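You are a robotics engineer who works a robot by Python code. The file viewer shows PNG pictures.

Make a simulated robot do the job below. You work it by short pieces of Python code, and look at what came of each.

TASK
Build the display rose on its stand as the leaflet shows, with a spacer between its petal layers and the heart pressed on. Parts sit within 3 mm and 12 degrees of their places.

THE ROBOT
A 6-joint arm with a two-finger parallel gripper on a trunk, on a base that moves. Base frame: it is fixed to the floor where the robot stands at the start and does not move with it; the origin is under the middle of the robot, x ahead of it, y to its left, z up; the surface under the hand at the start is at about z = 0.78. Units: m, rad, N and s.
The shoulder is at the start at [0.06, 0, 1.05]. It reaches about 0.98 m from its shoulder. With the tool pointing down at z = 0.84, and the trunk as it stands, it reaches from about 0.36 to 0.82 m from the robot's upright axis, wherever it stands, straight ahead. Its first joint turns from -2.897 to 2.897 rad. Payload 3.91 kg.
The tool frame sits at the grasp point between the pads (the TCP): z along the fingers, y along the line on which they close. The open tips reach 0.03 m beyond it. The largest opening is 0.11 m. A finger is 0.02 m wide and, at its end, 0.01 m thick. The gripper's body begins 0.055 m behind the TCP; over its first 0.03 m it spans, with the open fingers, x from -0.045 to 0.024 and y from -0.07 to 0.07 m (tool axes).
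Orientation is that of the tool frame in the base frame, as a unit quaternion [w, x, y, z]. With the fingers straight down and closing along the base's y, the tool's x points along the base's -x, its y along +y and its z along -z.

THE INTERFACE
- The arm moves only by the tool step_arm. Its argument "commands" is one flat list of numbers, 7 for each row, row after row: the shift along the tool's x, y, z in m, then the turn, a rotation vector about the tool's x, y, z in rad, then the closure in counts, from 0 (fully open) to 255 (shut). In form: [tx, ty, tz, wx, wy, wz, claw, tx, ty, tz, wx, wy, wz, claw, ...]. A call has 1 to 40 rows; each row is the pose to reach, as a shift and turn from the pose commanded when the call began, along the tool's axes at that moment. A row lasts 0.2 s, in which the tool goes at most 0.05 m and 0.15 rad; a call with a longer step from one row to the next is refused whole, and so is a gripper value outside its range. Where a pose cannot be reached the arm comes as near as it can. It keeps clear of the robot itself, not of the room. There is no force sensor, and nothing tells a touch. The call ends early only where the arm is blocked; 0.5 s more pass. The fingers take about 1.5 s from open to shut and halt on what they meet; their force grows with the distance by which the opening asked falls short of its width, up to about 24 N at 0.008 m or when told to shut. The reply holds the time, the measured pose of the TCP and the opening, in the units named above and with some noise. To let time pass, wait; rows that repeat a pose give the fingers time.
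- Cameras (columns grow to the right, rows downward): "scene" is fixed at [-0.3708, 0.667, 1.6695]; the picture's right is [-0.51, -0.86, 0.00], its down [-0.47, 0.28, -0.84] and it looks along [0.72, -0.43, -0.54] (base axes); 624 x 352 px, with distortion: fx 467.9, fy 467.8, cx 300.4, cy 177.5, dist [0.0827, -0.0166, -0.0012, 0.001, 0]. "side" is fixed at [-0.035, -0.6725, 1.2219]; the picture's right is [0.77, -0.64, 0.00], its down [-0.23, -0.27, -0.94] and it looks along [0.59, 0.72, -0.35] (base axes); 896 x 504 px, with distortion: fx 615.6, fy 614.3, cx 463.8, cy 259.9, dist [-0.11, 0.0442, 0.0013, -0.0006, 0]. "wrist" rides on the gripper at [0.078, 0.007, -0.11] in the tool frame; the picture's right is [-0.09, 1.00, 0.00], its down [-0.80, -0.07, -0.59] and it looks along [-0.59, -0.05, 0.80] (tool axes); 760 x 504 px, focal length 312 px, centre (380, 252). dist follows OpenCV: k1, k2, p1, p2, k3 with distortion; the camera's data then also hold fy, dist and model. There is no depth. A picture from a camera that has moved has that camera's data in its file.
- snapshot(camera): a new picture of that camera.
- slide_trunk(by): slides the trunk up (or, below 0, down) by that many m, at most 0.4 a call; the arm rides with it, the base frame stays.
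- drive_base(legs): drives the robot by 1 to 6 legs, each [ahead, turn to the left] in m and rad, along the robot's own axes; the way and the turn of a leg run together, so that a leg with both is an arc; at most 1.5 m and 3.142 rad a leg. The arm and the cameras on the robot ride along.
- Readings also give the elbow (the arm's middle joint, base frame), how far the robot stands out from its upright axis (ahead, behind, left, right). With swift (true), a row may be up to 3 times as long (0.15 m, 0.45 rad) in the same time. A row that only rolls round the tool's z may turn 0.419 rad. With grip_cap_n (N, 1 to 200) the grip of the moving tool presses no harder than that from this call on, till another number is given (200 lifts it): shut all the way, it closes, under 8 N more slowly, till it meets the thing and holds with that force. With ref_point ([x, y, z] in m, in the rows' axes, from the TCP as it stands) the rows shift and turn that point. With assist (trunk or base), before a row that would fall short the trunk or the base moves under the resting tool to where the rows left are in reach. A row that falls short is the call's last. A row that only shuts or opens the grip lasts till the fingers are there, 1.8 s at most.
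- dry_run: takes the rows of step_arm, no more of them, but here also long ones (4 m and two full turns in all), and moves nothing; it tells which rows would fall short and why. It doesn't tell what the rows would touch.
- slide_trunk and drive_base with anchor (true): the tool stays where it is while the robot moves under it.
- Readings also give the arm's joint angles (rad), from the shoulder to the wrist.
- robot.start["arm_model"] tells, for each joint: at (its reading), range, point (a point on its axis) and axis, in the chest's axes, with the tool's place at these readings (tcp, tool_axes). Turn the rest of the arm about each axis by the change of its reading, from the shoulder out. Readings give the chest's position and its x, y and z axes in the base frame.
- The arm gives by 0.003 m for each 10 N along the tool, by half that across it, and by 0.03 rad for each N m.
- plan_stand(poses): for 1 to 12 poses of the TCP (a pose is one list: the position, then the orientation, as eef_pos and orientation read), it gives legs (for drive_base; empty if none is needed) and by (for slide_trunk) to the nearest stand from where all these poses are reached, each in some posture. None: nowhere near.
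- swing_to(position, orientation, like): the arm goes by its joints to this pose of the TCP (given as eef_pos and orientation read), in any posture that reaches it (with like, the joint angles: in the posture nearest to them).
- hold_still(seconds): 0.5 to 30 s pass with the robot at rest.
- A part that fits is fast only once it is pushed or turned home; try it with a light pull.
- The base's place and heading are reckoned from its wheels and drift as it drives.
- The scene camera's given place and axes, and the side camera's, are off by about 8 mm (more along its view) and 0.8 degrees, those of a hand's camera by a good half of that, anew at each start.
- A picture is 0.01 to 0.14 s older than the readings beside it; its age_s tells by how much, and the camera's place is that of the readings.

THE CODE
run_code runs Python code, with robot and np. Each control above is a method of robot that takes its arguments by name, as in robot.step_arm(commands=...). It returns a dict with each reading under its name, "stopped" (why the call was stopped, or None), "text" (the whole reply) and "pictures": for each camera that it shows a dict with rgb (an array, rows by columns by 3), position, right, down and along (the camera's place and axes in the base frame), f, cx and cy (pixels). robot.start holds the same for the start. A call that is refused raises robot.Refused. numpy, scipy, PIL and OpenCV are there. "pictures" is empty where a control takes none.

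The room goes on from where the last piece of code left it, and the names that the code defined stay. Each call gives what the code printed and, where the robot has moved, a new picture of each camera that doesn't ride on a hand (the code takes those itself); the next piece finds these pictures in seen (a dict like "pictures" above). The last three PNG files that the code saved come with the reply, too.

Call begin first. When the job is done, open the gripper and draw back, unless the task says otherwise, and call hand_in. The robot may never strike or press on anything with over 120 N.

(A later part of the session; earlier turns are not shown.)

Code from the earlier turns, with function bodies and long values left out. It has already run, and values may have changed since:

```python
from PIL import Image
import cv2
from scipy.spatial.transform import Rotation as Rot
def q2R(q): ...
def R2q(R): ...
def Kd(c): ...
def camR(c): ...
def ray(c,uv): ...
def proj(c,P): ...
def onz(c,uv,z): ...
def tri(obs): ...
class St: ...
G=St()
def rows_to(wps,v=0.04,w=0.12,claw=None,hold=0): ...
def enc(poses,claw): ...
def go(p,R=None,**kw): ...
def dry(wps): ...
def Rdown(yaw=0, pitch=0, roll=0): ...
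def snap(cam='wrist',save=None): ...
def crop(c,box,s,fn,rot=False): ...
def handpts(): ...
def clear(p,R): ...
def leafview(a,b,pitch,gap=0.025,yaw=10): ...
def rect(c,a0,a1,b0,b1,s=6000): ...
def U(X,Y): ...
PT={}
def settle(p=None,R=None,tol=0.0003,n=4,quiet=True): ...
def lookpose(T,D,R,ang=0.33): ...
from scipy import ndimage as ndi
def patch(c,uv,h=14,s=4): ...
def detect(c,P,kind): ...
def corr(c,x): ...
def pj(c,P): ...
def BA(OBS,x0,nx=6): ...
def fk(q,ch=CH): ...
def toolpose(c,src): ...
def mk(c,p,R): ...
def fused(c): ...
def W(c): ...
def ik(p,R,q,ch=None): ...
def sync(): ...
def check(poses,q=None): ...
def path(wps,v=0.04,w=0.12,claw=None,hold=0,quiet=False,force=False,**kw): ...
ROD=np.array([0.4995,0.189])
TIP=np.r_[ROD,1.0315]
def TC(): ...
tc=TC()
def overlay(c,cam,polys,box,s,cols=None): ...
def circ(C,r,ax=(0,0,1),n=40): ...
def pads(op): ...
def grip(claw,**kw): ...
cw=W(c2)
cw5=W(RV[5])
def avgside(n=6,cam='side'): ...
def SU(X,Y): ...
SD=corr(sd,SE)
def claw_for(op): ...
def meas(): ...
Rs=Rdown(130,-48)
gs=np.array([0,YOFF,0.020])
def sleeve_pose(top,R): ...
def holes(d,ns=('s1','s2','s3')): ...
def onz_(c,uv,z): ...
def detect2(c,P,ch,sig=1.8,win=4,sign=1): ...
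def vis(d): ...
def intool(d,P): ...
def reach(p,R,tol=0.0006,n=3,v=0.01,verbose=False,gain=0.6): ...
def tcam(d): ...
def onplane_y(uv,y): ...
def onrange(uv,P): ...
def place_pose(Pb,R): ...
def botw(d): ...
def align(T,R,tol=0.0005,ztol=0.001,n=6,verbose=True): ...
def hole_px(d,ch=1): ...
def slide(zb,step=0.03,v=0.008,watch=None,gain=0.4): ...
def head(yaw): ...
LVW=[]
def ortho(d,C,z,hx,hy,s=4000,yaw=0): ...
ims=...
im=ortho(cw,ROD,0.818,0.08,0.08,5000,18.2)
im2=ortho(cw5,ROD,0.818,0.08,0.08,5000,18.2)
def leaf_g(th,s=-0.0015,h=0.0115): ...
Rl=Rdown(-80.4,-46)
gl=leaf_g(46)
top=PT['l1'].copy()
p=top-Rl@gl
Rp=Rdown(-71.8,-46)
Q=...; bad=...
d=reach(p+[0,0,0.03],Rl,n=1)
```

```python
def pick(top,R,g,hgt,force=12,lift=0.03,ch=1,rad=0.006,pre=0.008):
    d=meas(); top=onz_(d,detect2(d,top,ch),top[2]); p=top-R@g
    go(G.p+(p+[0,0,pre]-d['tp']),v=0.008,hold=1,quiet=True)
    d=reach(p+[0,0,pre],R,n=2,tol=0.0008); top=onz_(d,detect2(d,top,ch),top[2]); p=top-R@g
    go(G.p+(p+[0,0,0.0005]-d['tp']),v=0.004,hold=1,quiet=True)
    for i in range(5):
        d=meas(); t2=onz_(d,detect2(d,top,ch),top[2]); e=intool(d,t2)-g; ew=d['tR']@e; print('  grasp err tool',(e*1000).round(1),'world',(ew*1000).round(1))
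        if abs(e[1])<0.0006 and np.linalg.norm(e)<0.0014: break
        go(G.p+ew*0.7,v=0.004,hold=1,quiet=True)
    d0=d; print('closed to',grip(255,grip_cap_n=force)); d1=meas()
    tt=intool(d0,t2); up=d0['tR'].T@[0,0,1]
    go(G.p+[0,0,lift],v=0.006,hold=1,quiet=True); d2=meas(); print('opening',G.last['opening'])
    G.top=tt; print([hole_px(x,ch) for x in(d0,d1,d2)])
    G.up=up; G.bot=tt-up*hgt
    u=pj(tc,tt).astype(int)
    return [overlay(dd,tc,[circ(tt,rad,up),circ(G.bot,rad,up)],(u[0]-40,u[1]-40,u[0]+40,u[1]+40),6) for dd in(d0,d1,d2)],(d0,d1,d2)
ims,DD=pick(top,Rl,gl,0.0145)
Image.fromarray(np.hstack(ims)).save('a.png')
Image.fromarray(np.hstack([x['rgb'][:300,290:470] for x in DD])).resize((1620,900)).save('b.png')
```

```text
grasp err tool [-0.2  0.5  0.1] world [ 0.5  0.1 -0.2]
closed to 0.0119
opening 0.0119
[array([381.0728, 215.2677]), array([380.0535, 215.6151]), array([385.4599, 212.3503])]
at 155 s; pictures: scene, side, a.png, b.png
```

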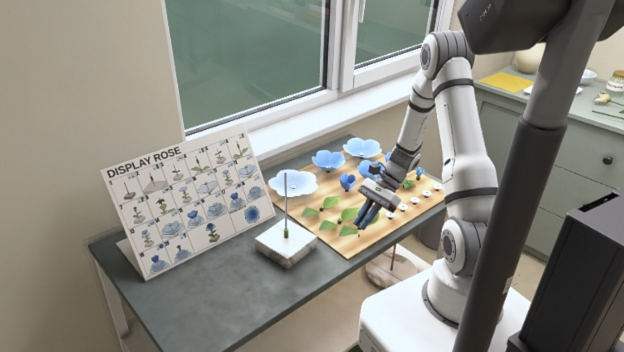

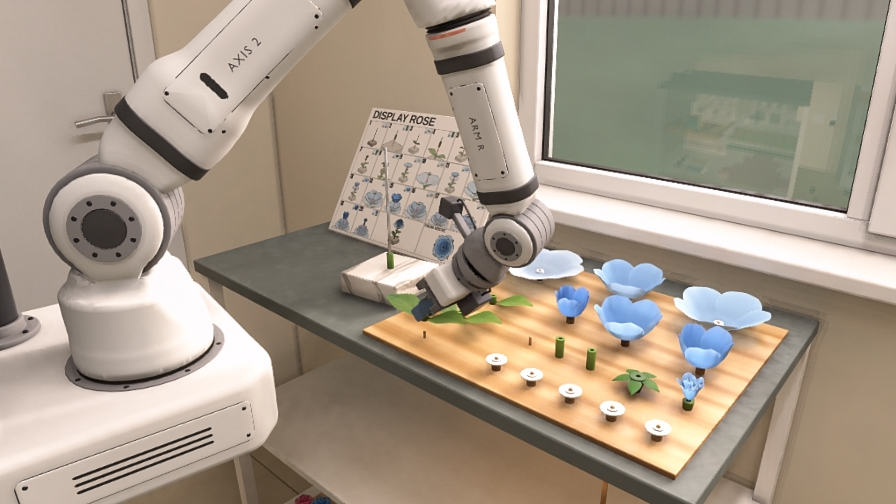

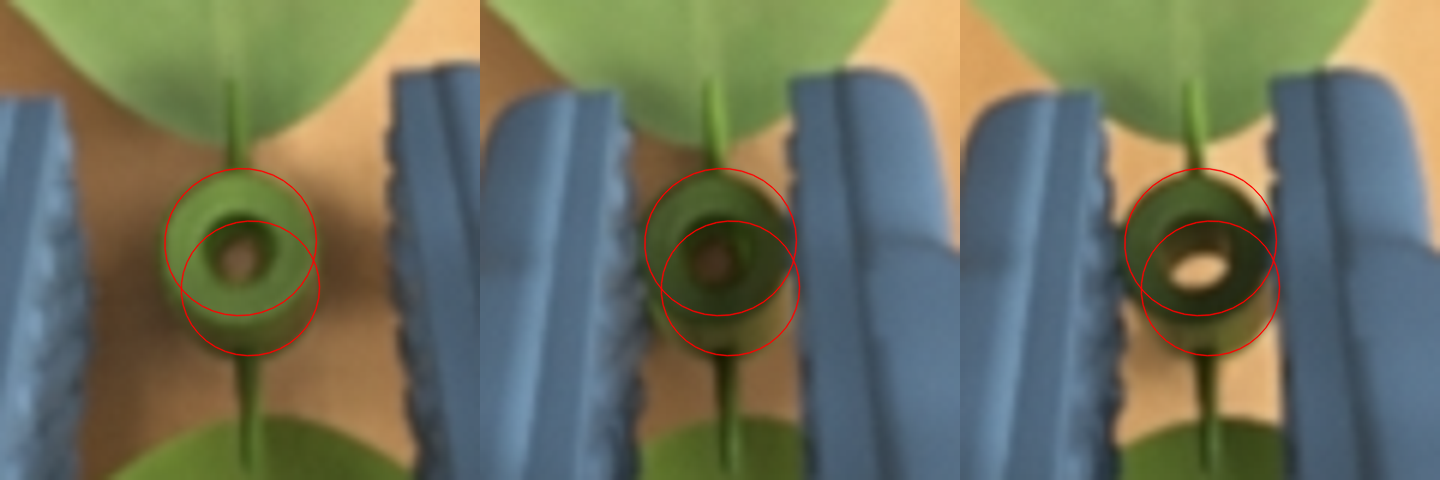

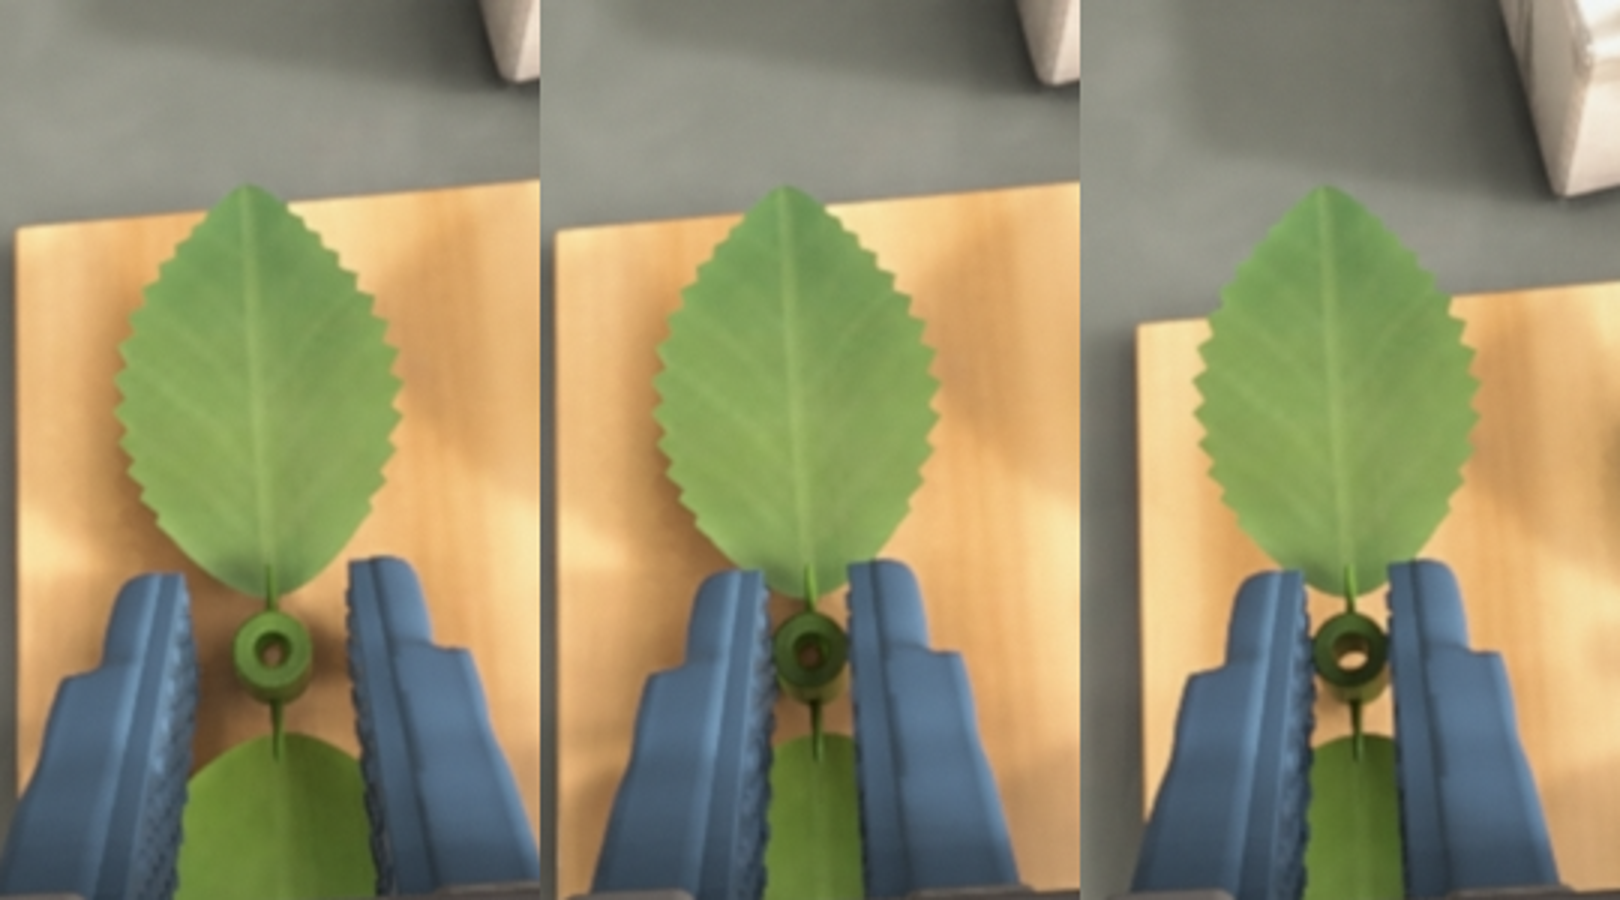

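```python
u=pj(tc,G.top).astype(int); box=np.array([u[0]-40,u[1]-40])
G.bot=onrange(box+np.array([244,287])/6,G.bot); G.top=G.bot+G.up*0.012; print(G.bot,G.top)
TIP=np.array([0.4993,0.1884,1.0322])
def findtip(d,P=None):
    P=TIP if P is None else P
    uv=detect2(d,P,2,sig=1.1,win=3,sign=-1); return uv
def tipviews(R,offs,show=True):
    L=[];ims=[];obs=[]
    for off in offs:
        go(place_pose(TIP+off,R),R,v=0.02,hold=1,quiet=True); d=meas()
        try: uv=findtip(d); P=onz_(d,uv,TIP[2]); obs.append((d,uv))
        except RuntimeError: P=None
        u=pj(d,TIP).astype(int); ims.append(overlay(d,d,[TIP]+([circ(P,0.0025)] if P is not None else []),(u[0]-20,u[1]-20,u[0]+20,u[1]+20),9))
        if P is not None: L.append(P)
    print('tip-TIP mm',((np.array(L)-TIP)*1000).round(1).tolist())
    if len(obs)>1: print('tri',tri(obs))
    return np.mean(L,0),np.hstack(ims)
path([(G.p+[0,0,0.25],None),(place_pose(TIP+[0,0,0.05],Rp),Rp)],hold=1)
sv=head(-71.8+90)
TL,im=tipviews(Rp,[sv*0.035+[0,0,0.025],sv*0.045+[0,0,0.015],-sv*0.035+[0,0,0.025],-sv*0.045+[0,0,0.015]])
Image.fromarray(im).save('a.png'); print(TL)
```

```text
[-0.0112  0.0005  0.0333] [-0.0025  0.0005  0.025 ]
at [0.5039 0.1729 1.1134] err mm [ 1.3 -0.6 -0.5] rot [0.002 0.001 0.004] open 0.0119 t 157.8
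tip-TIP mm [[-2.1, -2.2, 0.0], [-0.1, -0.2, 0.0], [-3.7, -1.6, 0.0]]
tri (array([0.4959, 0.1882, 1.0255]), array([0.0014, 0.0012, 0.0002]))
[0.4973 0.1871 1.0322]
at 162 s; pictures: scene, side, a.png
```

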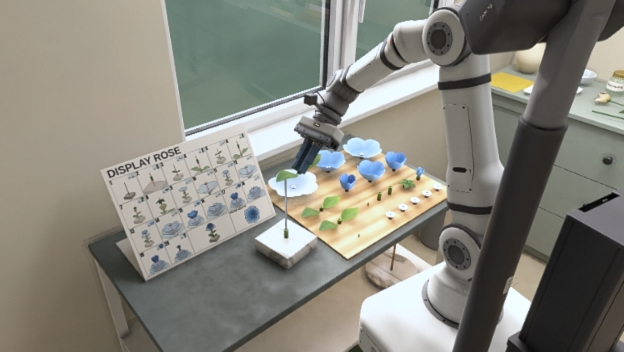

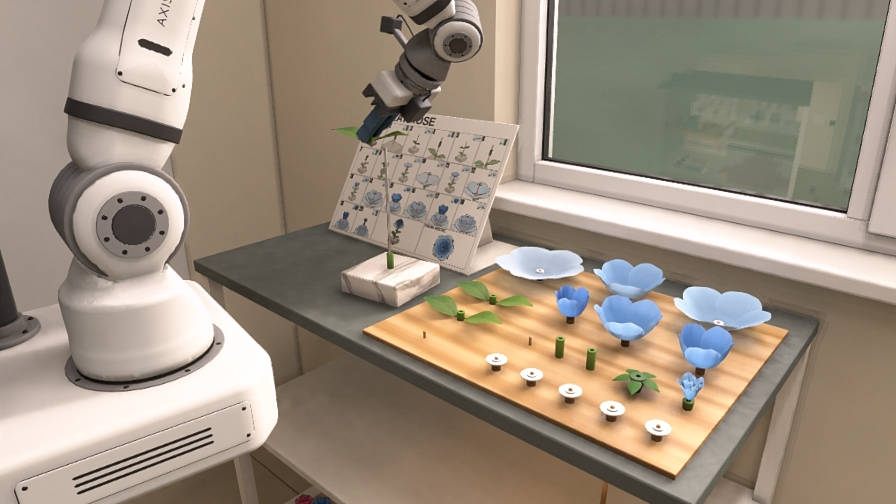

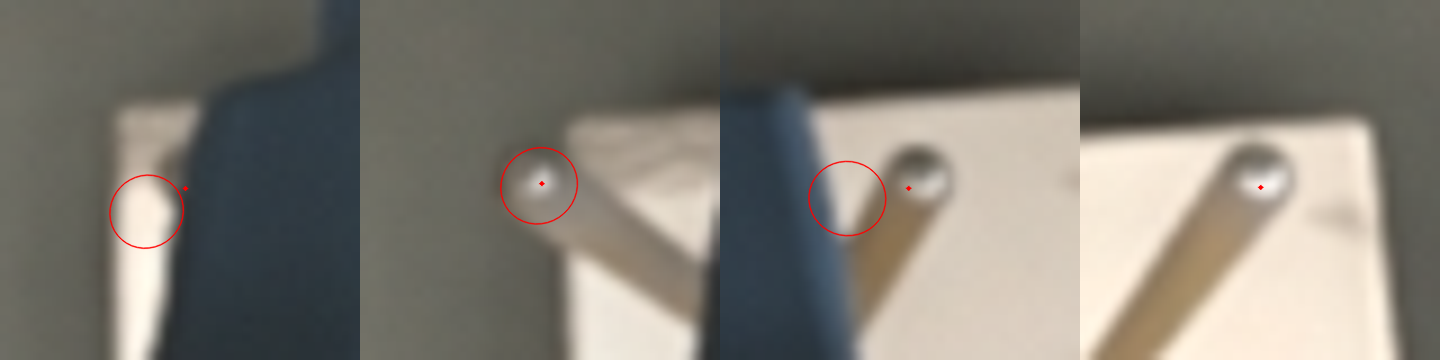

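```python
TL=np.array([0.4993,0.1888,1.0322])
go(place_pose(TL+[0,0,0.015],Rp),Rp,v=0.02,hold=1,quiet=True)
d=align(TL+[0,0,0.010],Rp,tol=0.0008,verbose=False)
d=align(TL+[0,0,0.0025],Rp)
def show(d,w=40,h=40,s=9,rad=0.0063):
    u=pj(tc,G.bot).astype(int)
    a=overlay(d,d,[circ(botw(d),rad),TL],(u[0]-w,u[1]-h,u[0]+w,u[1]+h),s)
    v=proj(SD,botw(d)).astype(int); k=int(2*h*s/60)
    b=overlay(avgside(3),SD,[botw(d),TL],(v[0]-30,v[1]-30,v[0]+30,v[1]+30),2*h*s/60)
    return np.hstack([a,b])
Image.fromarray(show(d)).save('a.png')
```

```text
off [ 0.1  0.6 -8.4] [ 2. -1.  2.]
  off [-0.6  0.1 -0.1] [ 3. -3.  1.]
  off [0.  0.2 0.1] [ 3. -4.  1.]
at 171 s; pictures: scene, side, a.png
```

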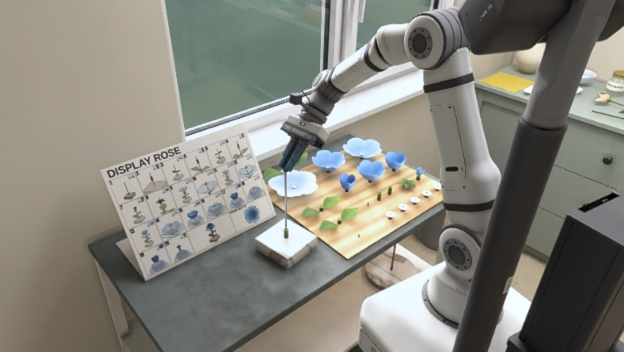

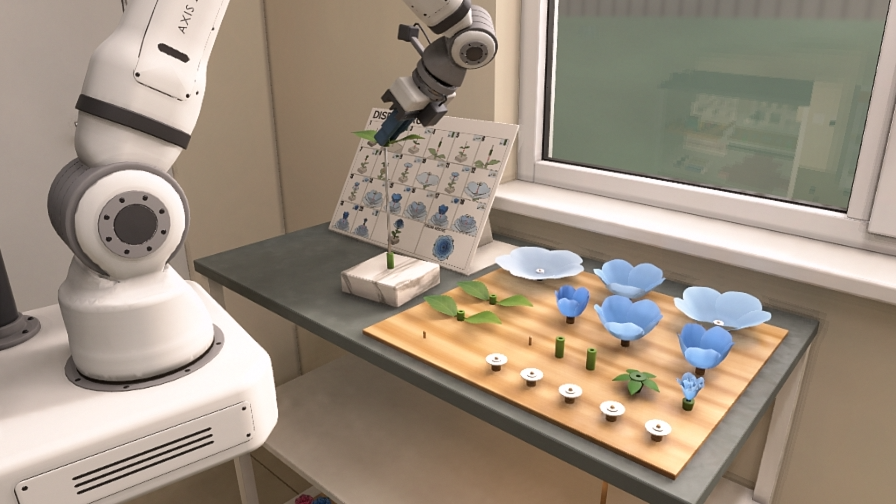

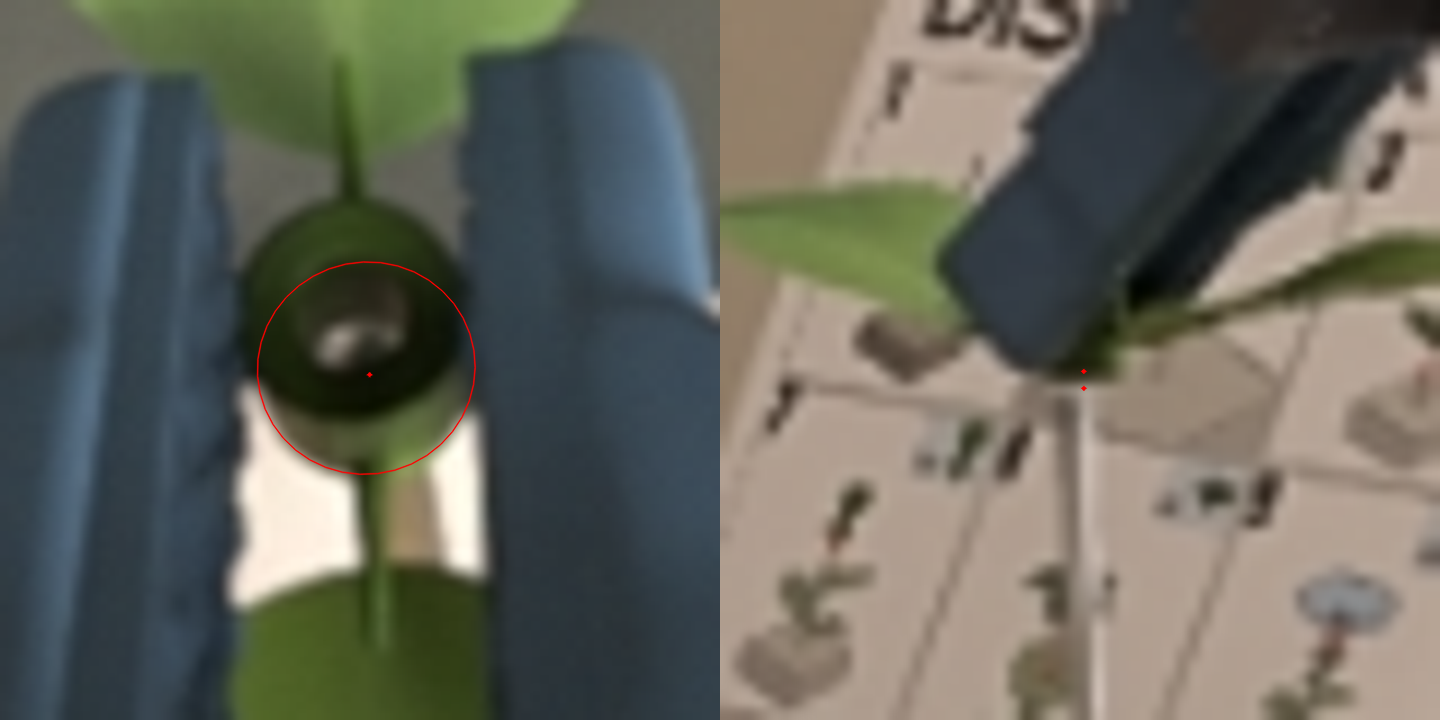

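```python
def greenmask(d,box):
    im=d['rgb'][box[1]:box[3],box[0]:box[2]].astype(float)
    return (im[...,1]>1.1*im[...,0])&(im[...,1]>1.35*im[...,2])
def leafwatch(d):
    m=greenmask(d,(320,40,430,185)); lab,n=ndi.label(m); m=lab==(np.bincount(lab.ravel())[1:].argmax()+1)
    ys,xs=np.nonzero(m); return (round(xs.mean()+320,1),round(ys.mean()+40,1),ys.min()+40,m.sum())
def thread(watch,steps=(0.004,0.004,0.006),shw=True):
    d=meas(); print(watch(d) if watch else ''); ims=[]
    for dz in steps:
        go(G.p-[0,0,dz],v=0.002,hold=1,quiet=True); d=meas(); print(((botw(d)-TL)*1000).round(1),watch(d) if watch else '',G.last['opening'])
        u=pj(tc,G.bot).astype(int); v=proj(SD,TL).astype(int)
        ims.append(np.vstack([overlay(d,d,[TL],(u[0]-40,u[1]-40,u[0]+40,u[1]+40),6),overlay(avgside(2),SD,[botw(d),TL],(v[0]-40,v[1]-40,v[0]+40,v[1]+40),6)]))
    Image.fromarray(np.hstack(ims)).save('a.png'); return d
d=thread(leafwatch)
```

```text
(np.float64(374.9), np.float64(128.8), np.int64(62), np.int64(8990))
[-0.2  0.7 -2. ] (np.float64(374.9), np.float64(128.8), np.int64(62), np.int64(8990)) 0.0119
[-0.4 -0.3 -6.1] (np.float64(374.9), np.float64(128.8), np.int64(62), np.int64(8988)) 0.0119
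[  0.6   0.9 -12.3] (np.float64(374.9), np.float64(128.8), np.int64(61), np.int64(8991)) 0.0119
at 174 s; pictures: scene, side, a.png
```

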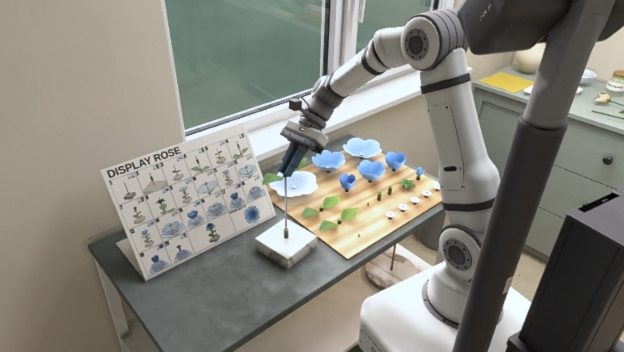

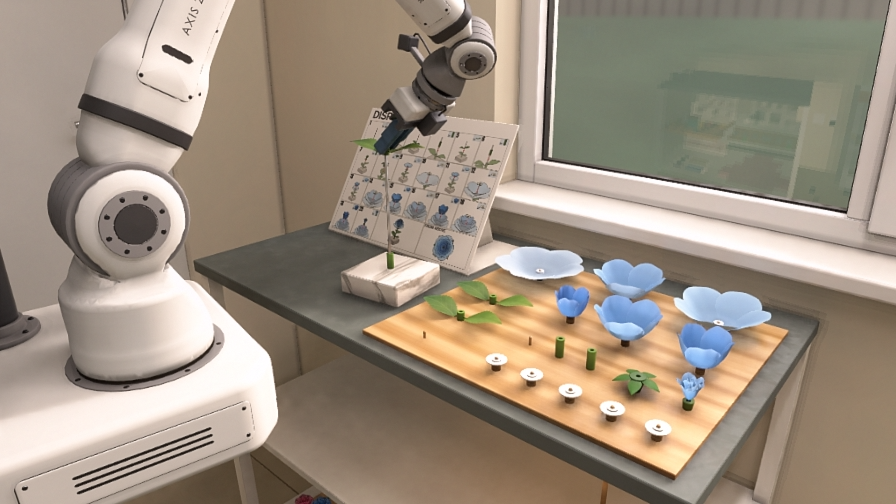

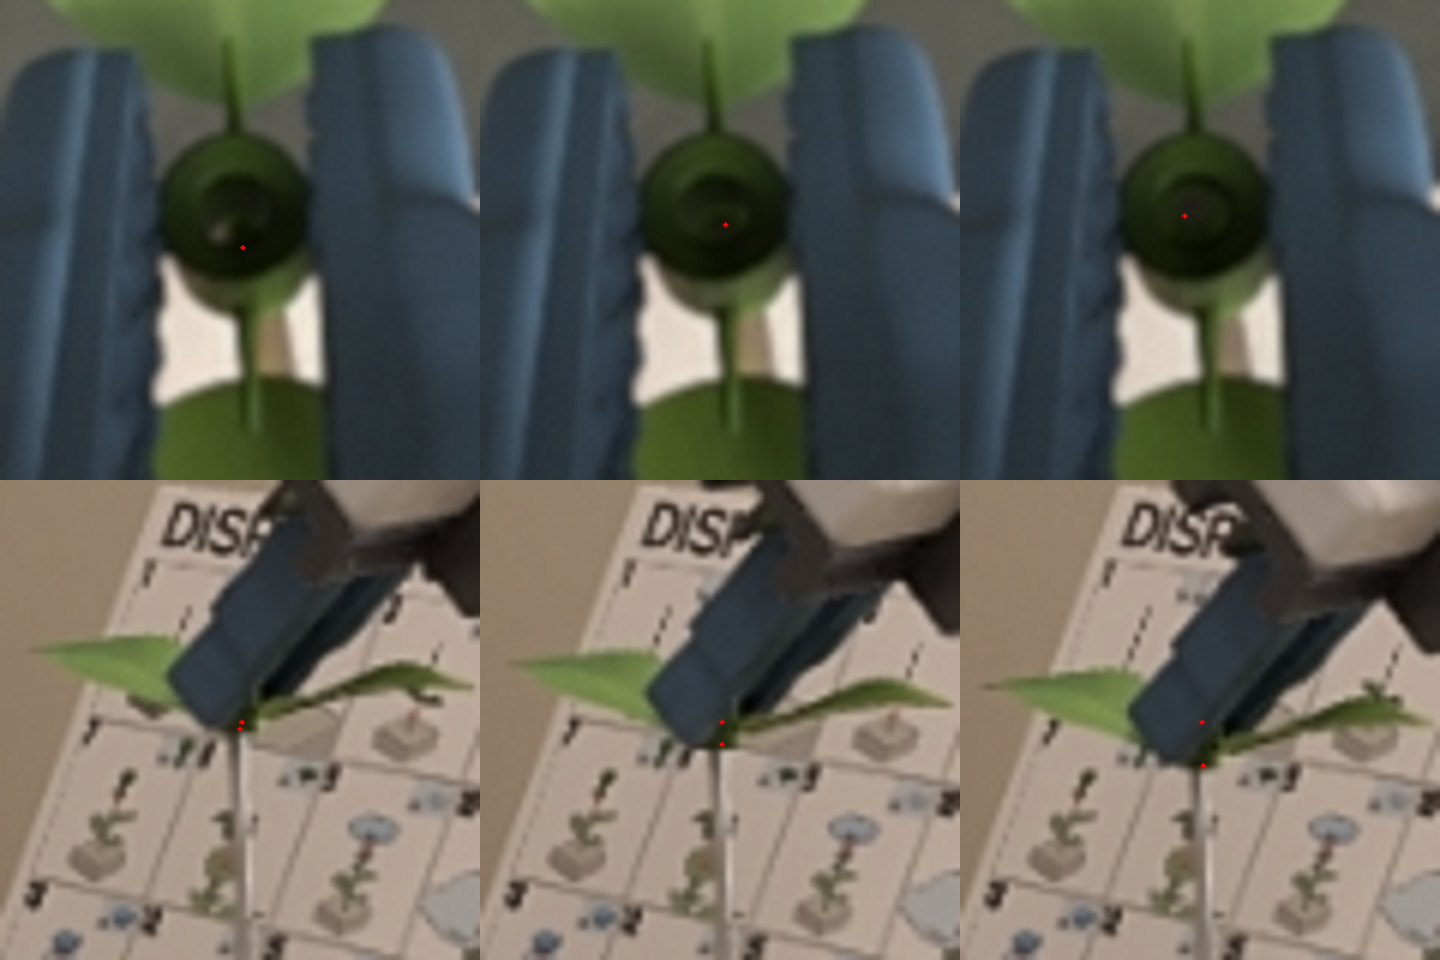

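```python
def leafwatch(d):
    m=greenmask(d,(320,40,430,185)); ys,xs=np.nonzero(m); return (float(round(xs.mean()+320,1)),float(round(ys.mean()+40,1)),int(ys.min()+40),int(m.sum()))
d=slide(0.856,watch=leafwatch)
s_=avgside(3)
Image.fromarray(np.hstack([overlay(d,d,[np.array([np.r_[TL[:2],0.95],np.r_[TL[:2],0.82]])],(300,40,460,280),3),overlay(s_,SD,[botw(d),np.r_[TL[:2],0.847]],(340,205,450,295),8)])).save('a.png')
```

```text
z 0.9905 off [-0.8  0.7] cmd [-1.5  0.5] 0.0119 (375.0, 128.8, 61, 8945)
z 0.9616 off [-0.3  0.8] cmd [-1.2  0.2] 0.0119 (375.3, 126.6, 62, 8496)
z 0.9311 off [0.  0.4] cmd [-1.1 -0.1] 0.0119 (379.4, 128.5, 62, 6840)
z 0.9003 off [-0.5  1. ] cmd [-1.1 -0.2] 0.0119 (379.5, 129.8, 62, 6539)
z 0.8704 off [-0.2  0.8] cmd [-0.9 -0.6] 0.0119 (379.9, 129.5, 62, 6342)
z 0.8554 off [-0.9  0.8] cmd [-0.8 -1. ] 0.0119 (379.9, 129.4, 62, 6281)
at 181 s; pictures: scene, side, a.png
```

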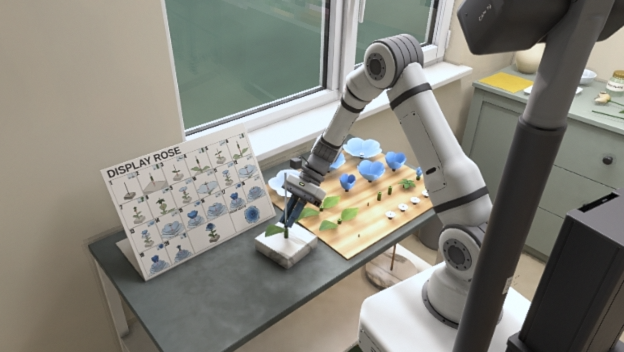

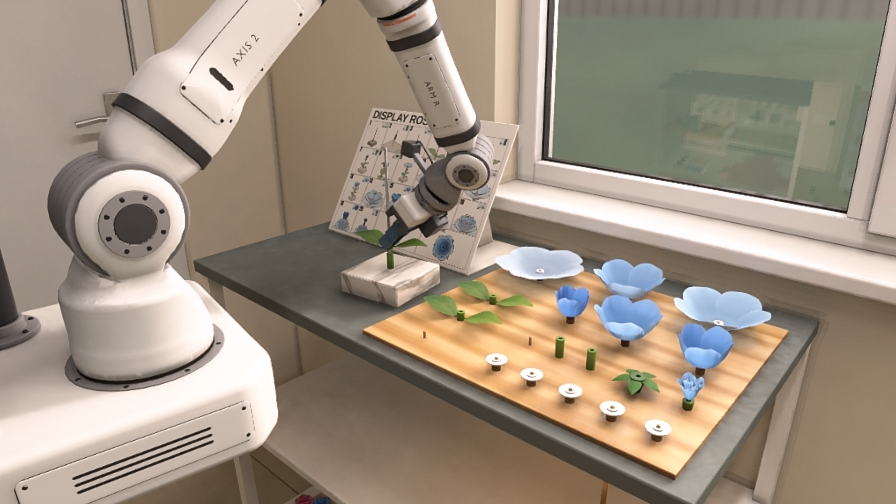

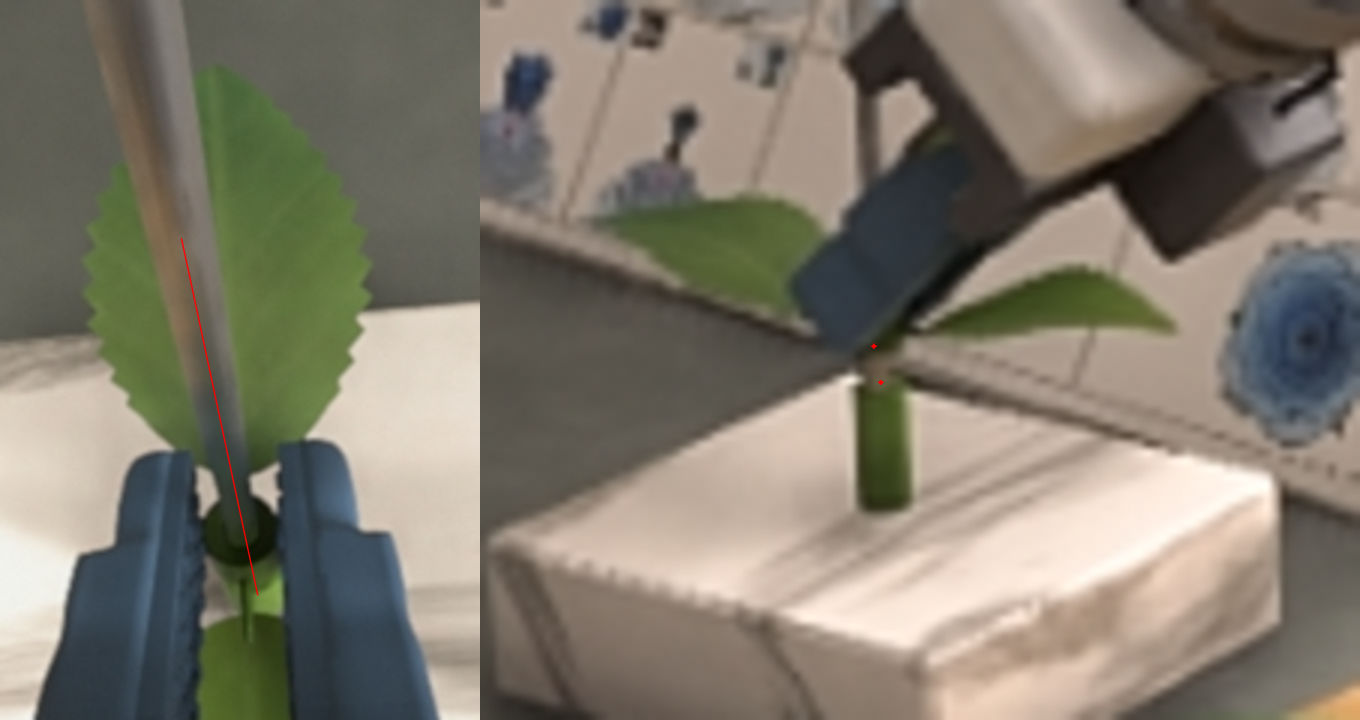

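```python
go(G.p+[0,0.0008,-0.004],v=0.004,quiet=True)
d=slide(0.8472,v=0.003,gain=0)
print(grip(205)); dB=meas()
path([(G.p+[0,0,0.03],None,0.008),(G.p+head(-71.8)*0.03+[0,0,0.08],None,0.02)],hold=1)
d=meas(); s_=avgside(3)
def axis(yaw,z,r=0.081): return np.array([np.r_[TL[:2],z]+head(yaw)*r,np.r_[TL[:2],z]-head(yaw)*r])
Image.fromarray(np.hstack([overlay(d,d,[axis(-71.8,0.864)],(300,0,460,280),2.57),overlay(s_,SD,[np.r_[TL[:2],0.859],np.r_[TL[:2],0.847]],(340,205,450,295),8)[:719]])).save('a.png')
```

```text
z 0.8481 off [-0.6  0.8] cmd [-0.8 -0.2] 0.0119 
0.0218
at [0.5122 0.1447 0.9595] err mm [0.1 0.2 0.2] rot [0.001 0.002 0.   ] open 0.0218 t 184.8
at 185 s; pictures: scene, side, a.png
```

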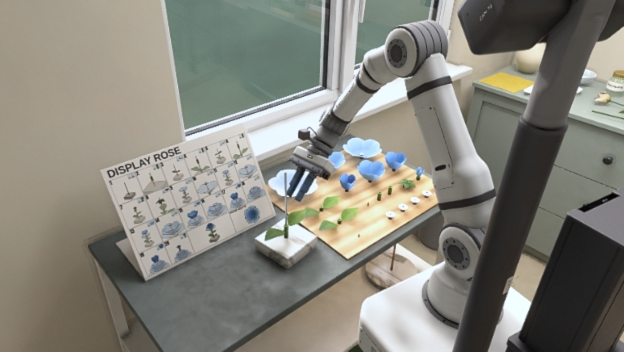

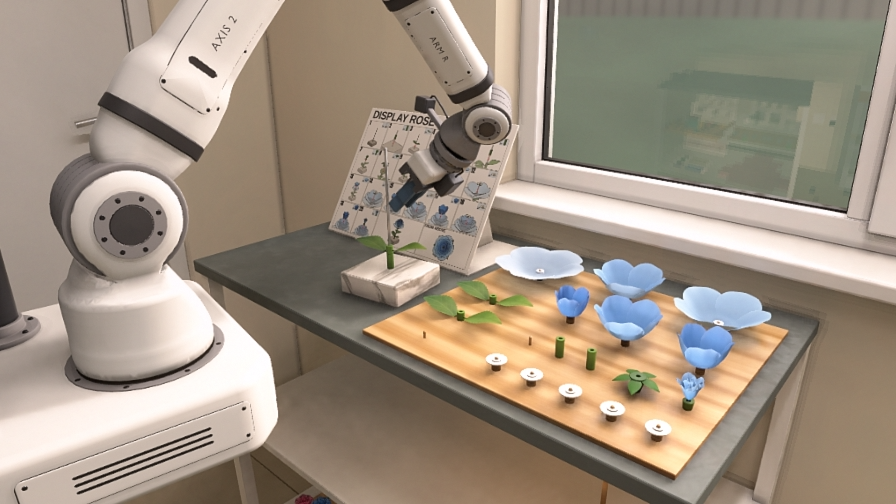

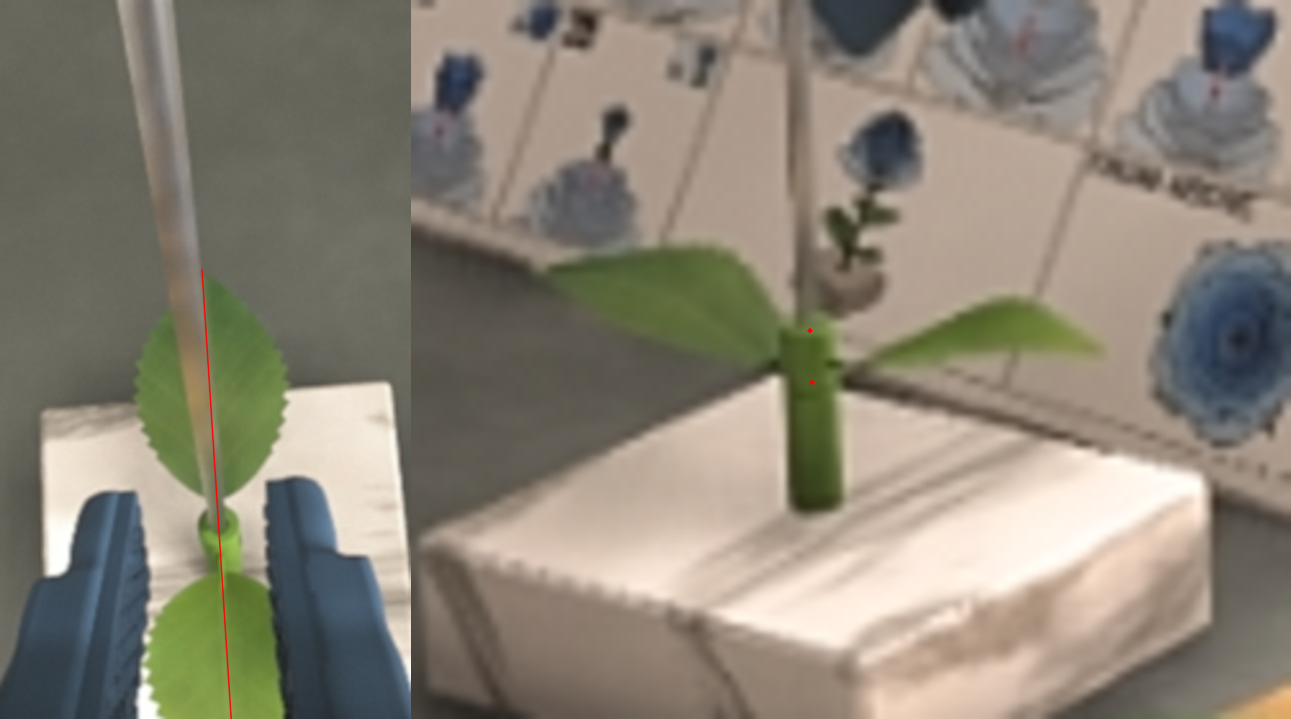

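```python
gS=gs+Rs.T@[0,0,0.008]
top=PT['s2'].copy(); top[2]=0.8155; p=top-Rs@gS
path([([0.53,0.02,1.0],None),([0.53,-0.12,1.0],Rdown(30,0)),([0.53,-0.15,0.98],Rs),(p+[0,0,0.04],Rs)],hold=1,claw=200)
d=reach(p+[0,0,0.04],Rs,n=1)
ims,DD=pick(top,Rs,gS,0.0295)
Image.fromarray(np.hstack(ims)).save('a.png')
```

```text
Traceback (most recent call last):
  File "code41", line 4, in <module>
    path([([0.53,0.02,1.0],None),([0.53,-0.12,1.0],Rdown(30,0)),([0.53,-0.15,0.98],Rs),(p+[0,0,0.04],Rs)],hold=1,claw=200)
    ~~~~^^^^^^^^^^^^^^^^^^^^^^^^^^^^^^^^^^^^^^^^^^^^^^^^^^^^^^^^^^^^^^^^^^^^^^^^^^^^^^^^^^^^^^^^^^^^^^^^^^^^^^^^^^^^^^^^^^
  File "code19", line 31, in path
    if 'every row is in reach' not in t: raise RuntimeError('dry: '+t)
                                         ^^^^^^^^^^^^^^^^^^^^^^^^^^^^^
RuntimeError: dry: would fall short: row 33, 34, 35, 36, 37, 38, 39, 40 (row 33: joint 4 at its end (1 is at the shoulder); short by 0.001 m and 0.82 rad; another posture of the arm reaches the last pose; with assist the robot looks for a place from which the rows are in reach)
at 185 s; pictures: scene, side
```

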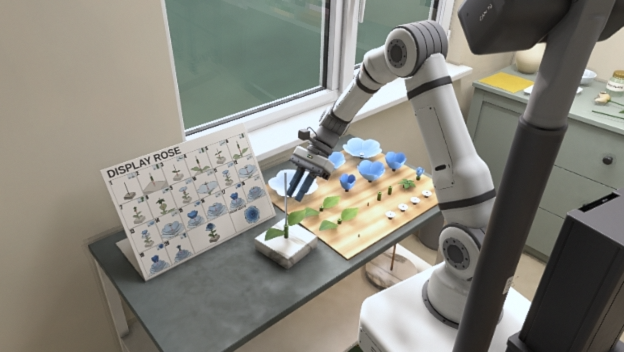

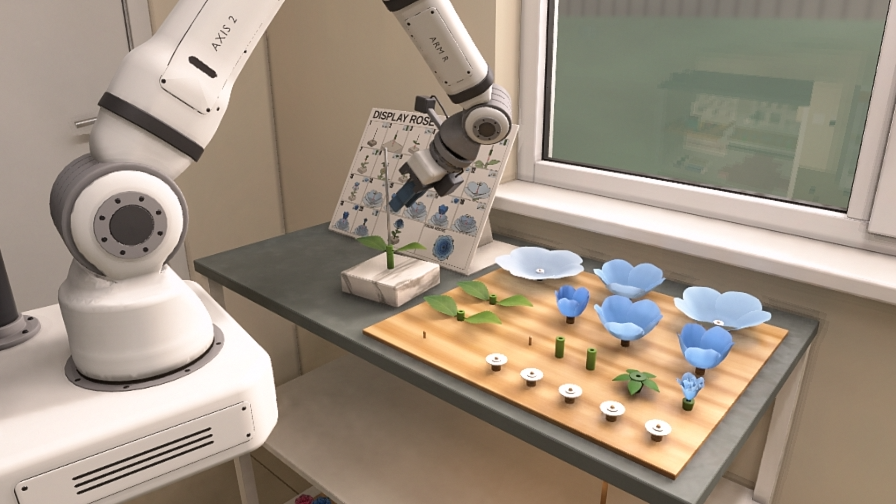

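```python
def path(wps,v=0.04,w=0.12,claw=None,hold=0,quiet=False,force=False,**kw):
    poses,claw=rows_to(wps,v,w,claw,hold)
    bad,Q=check(poses)
    if bad and not force: raise RuntimeError('check: %s %s'%(bad,Q[-1]))
    i=0
    while i<len(poses):
        j=i+1
        while j<len(poses) and j-i<40 and Rot.from_matrix(G.R.T@poses[j][1]).magnitude()<1.8: j+=1
        ch=poses[i:j]; i=j; cm=enc(ch,claw)
        t=robot.dry_run(commands=cm)['text']
        if 'every row is in reach' not in t: raise RuntimeError('dry: '+t)
        r=robot.step_arm(commands=cm,**kw)
        G.last=r; G.claw=claw; G.ch=np.array(r['chest position'])
        e=np.array(r['eef_pos'])-ch[-1][0]; er=Rot.from_matrix(q2R(r['orientation'])@ch[-1][1].T).as_rotvec()
        if r['stopped'] or np.linalg.norm(e)>0.012 or np.linalg.norm(er)>0.05 or 'short' in r['text']:
            print('STOPPED',e,er,r['stopped'],r['text']); sync()
            raise RuntimeError('stopped')
        G.p,G.R=ch[-1]
    if not quiet or np.linalg.norm(e)>0.005: print('at',G.p,'err mm',(e*1000).round(1),'rot',er.round(3),'open',r['opening'],'t',r['time'])
    return r
path([([0.53,0.02,1.0],None),([0.53,-0.12,1.0],Rdown(30,0))],claw=200)
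path([([0.53,-0.15,0.98],Rs),(p+[0,0,0.04],Rs)],hold=1)
d=reach(p+[0,0,0.04],Rs,n=1)
ims,DD=pick(top,Rs,gS,0.0295)
Image.fromarray(np.hstack(ims)).save('a.png')
```

```text
at [ 0.53 -0.12  1.  ] err mm [ 1.5 -1.  -0.8] rot [0.002 0.007 0.005] open 0.0236 t 189.7
at [ 0.5339 -0.1616  0.8609] err mm [ 3.2 -0.8 -3.2] rot [0.001 0.003 0.005] open 0.0236 t 194.6
  grasp err tool [-0.9  0.2  0.3] world [-0.4  0.2 -0.9]
closed to 0.011
opening 0.011
[array([379.2447, 213.2064]), array([378.7253, 213.4004]), array([378.6221, 213.2147])]
at 201 s; pictures: scene, side, a.png
```

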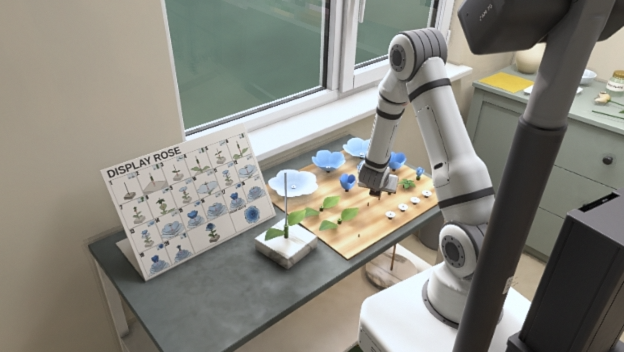

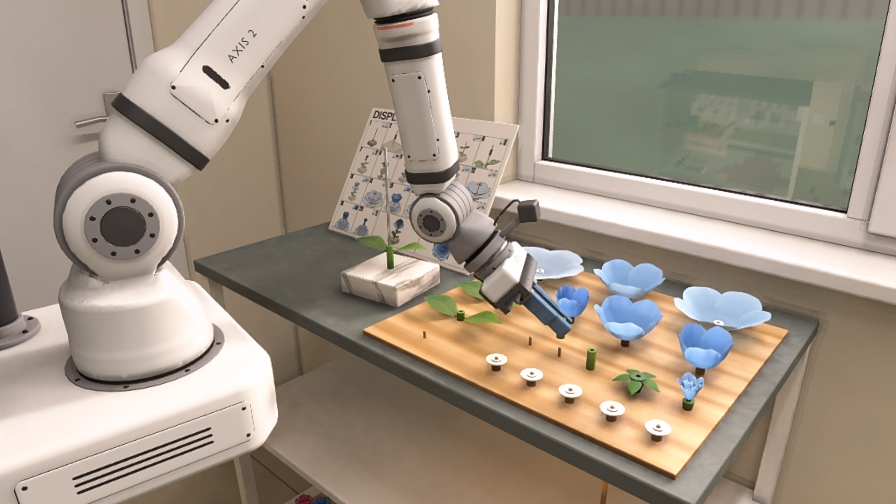

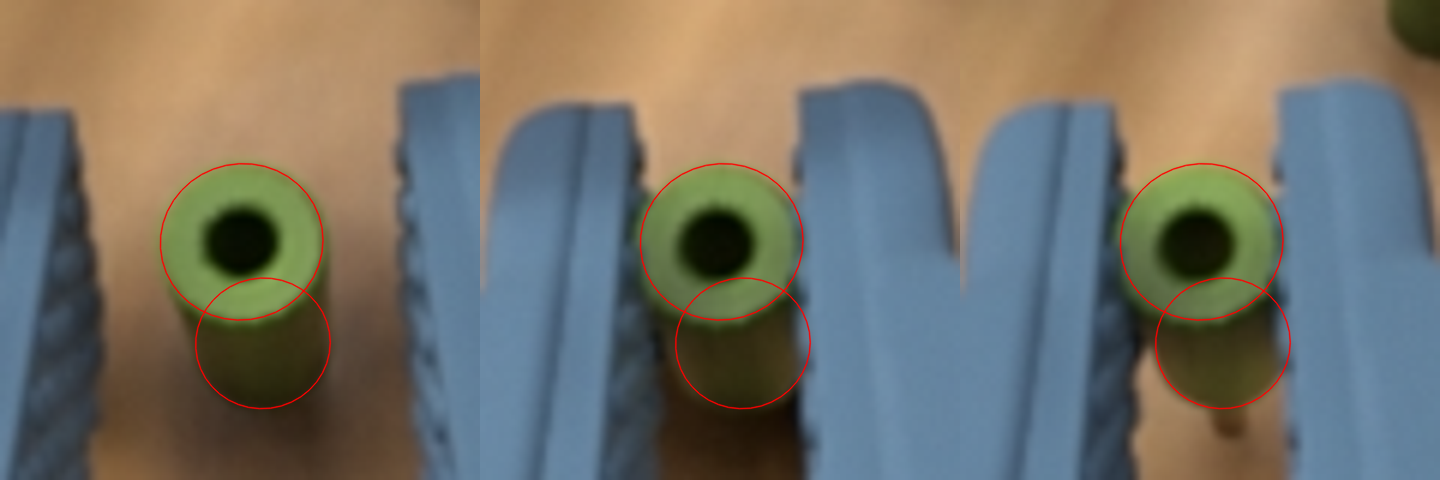

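```python
tt=onrange(hole_px(DD[2]),G.top); G.top=tt; G.bot=tt-G.up*0.0295
path([(G.p+[0,0,0.25],None),(place_pose(TIP+[0,0,0.06],Rs),Rs)],hold=1,quiet=True)
go(place_pose(TIP+[0,0,0.04],Rs),Rs,v=0.02,hold=1,quiet=True); d=meas()
TL=np.array([0.4993,0.1886,1.0322])
u=pj(d,TL).astype(int); im0=overlay(d,d,[TL],(u[0]-20,u[1]-40,u[0]+20,u[1]+40),9)
d=align(TL+[0,0,0.010],Rs,tol=0.0008,verbose=False)
d=align(TL+[0,0,0.0025],Rs)
Image.fromarray(np.hstack([im0,show(d)])).save('a.png')
```

```text
off [-0.2  0.5 -7.6] [-0. -3. -5.]
  off [ 0.7 -0.3 -1.5] [-0. -2. -5.]
  off [ 0.2 -0.1  0.8] [ 0. -3. -4.]
at 209 s; pictures: scene, side, a.png
```

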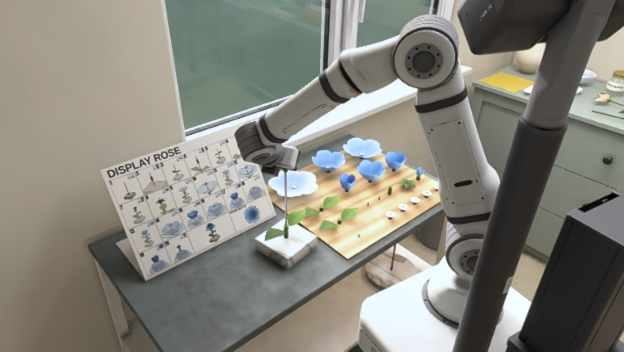

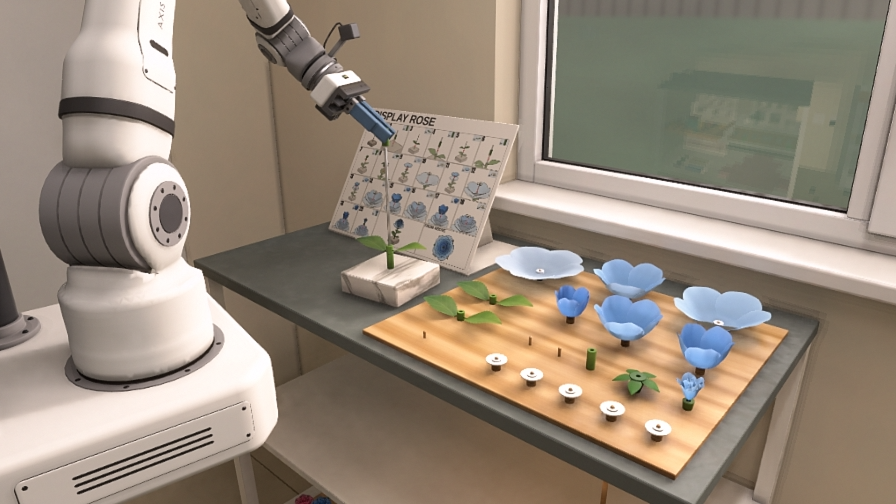

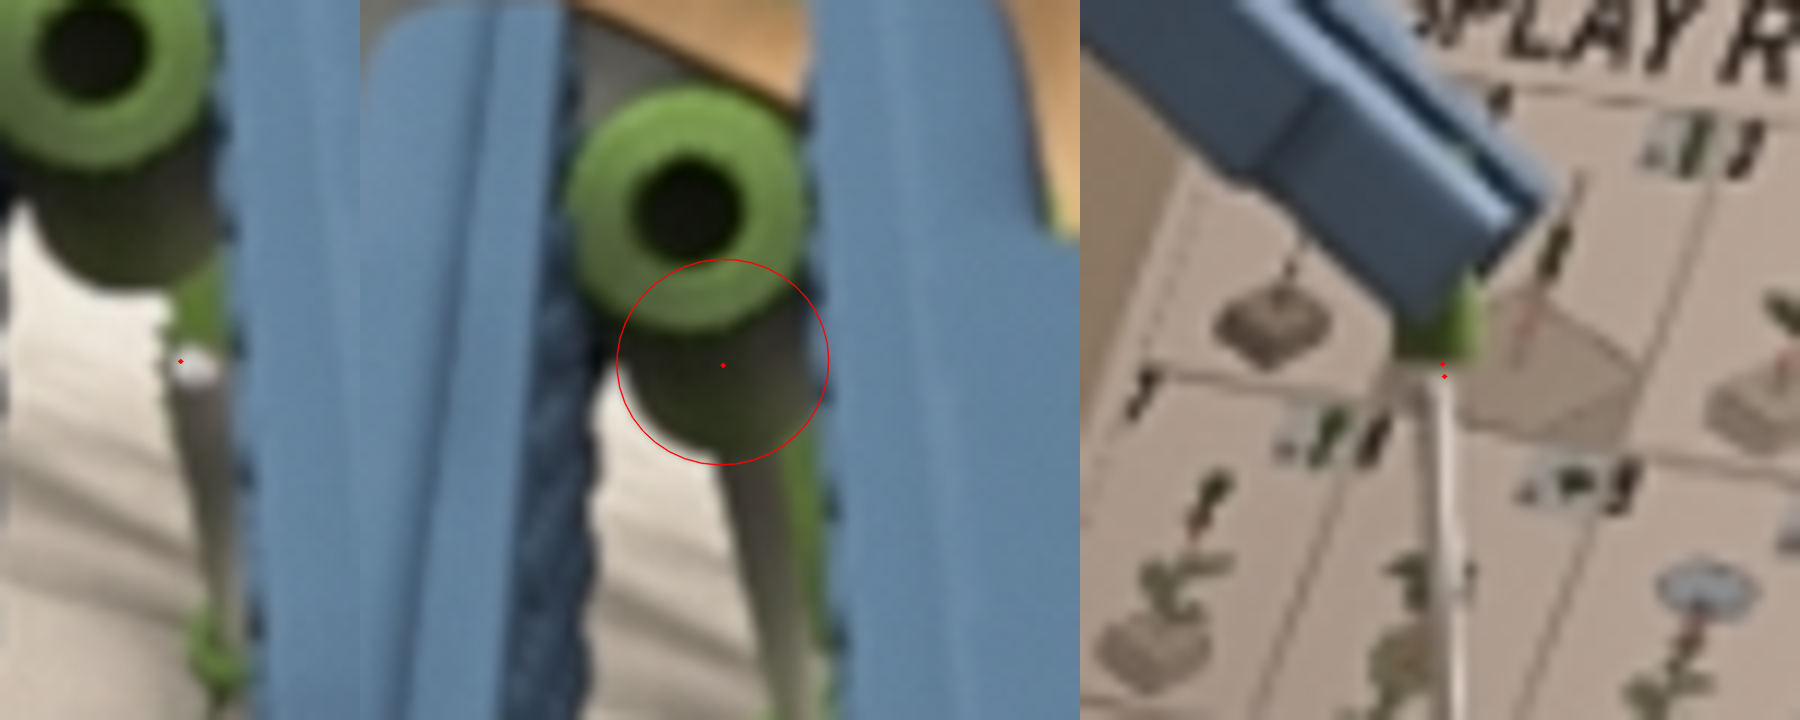

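```python
TL=TL+head(220)*0.0005
d=align(TL+[0,0,0.002],Rs)
d=thread(hole_px)
```

```text
off [-0.2 -0.5  0.3] [ 0. -3. -4.]
  off [-0.2 -0.6  0.2] [ 0. -3. -5.]
  off [-0.3  0.6 -0.4] [ 1. -3. -5.]
  off [ 0.8  0.5 -0.5] [ 0. -3. -5.]
  off [ 0.8  0.5 -0.4] [ 0. -4. -5.]
  off [-0.2 -1.  -0.2] [ 0. -4. -4.]
  off [-0.6  0.8 -0. ] [ 0. -3. -4.]
[378.6053 213.0283]
[ 0.6 -0.6 -2.9] [378.6097 213.0339] 0.011
[ 0.3  0.2 -7.2] [378.7085 212.9708] 0.011
[  0.6   0.1 -13.2] [378.6492 213.0036] 0.011
at 214 s; pictures: scene, side, a.png
```

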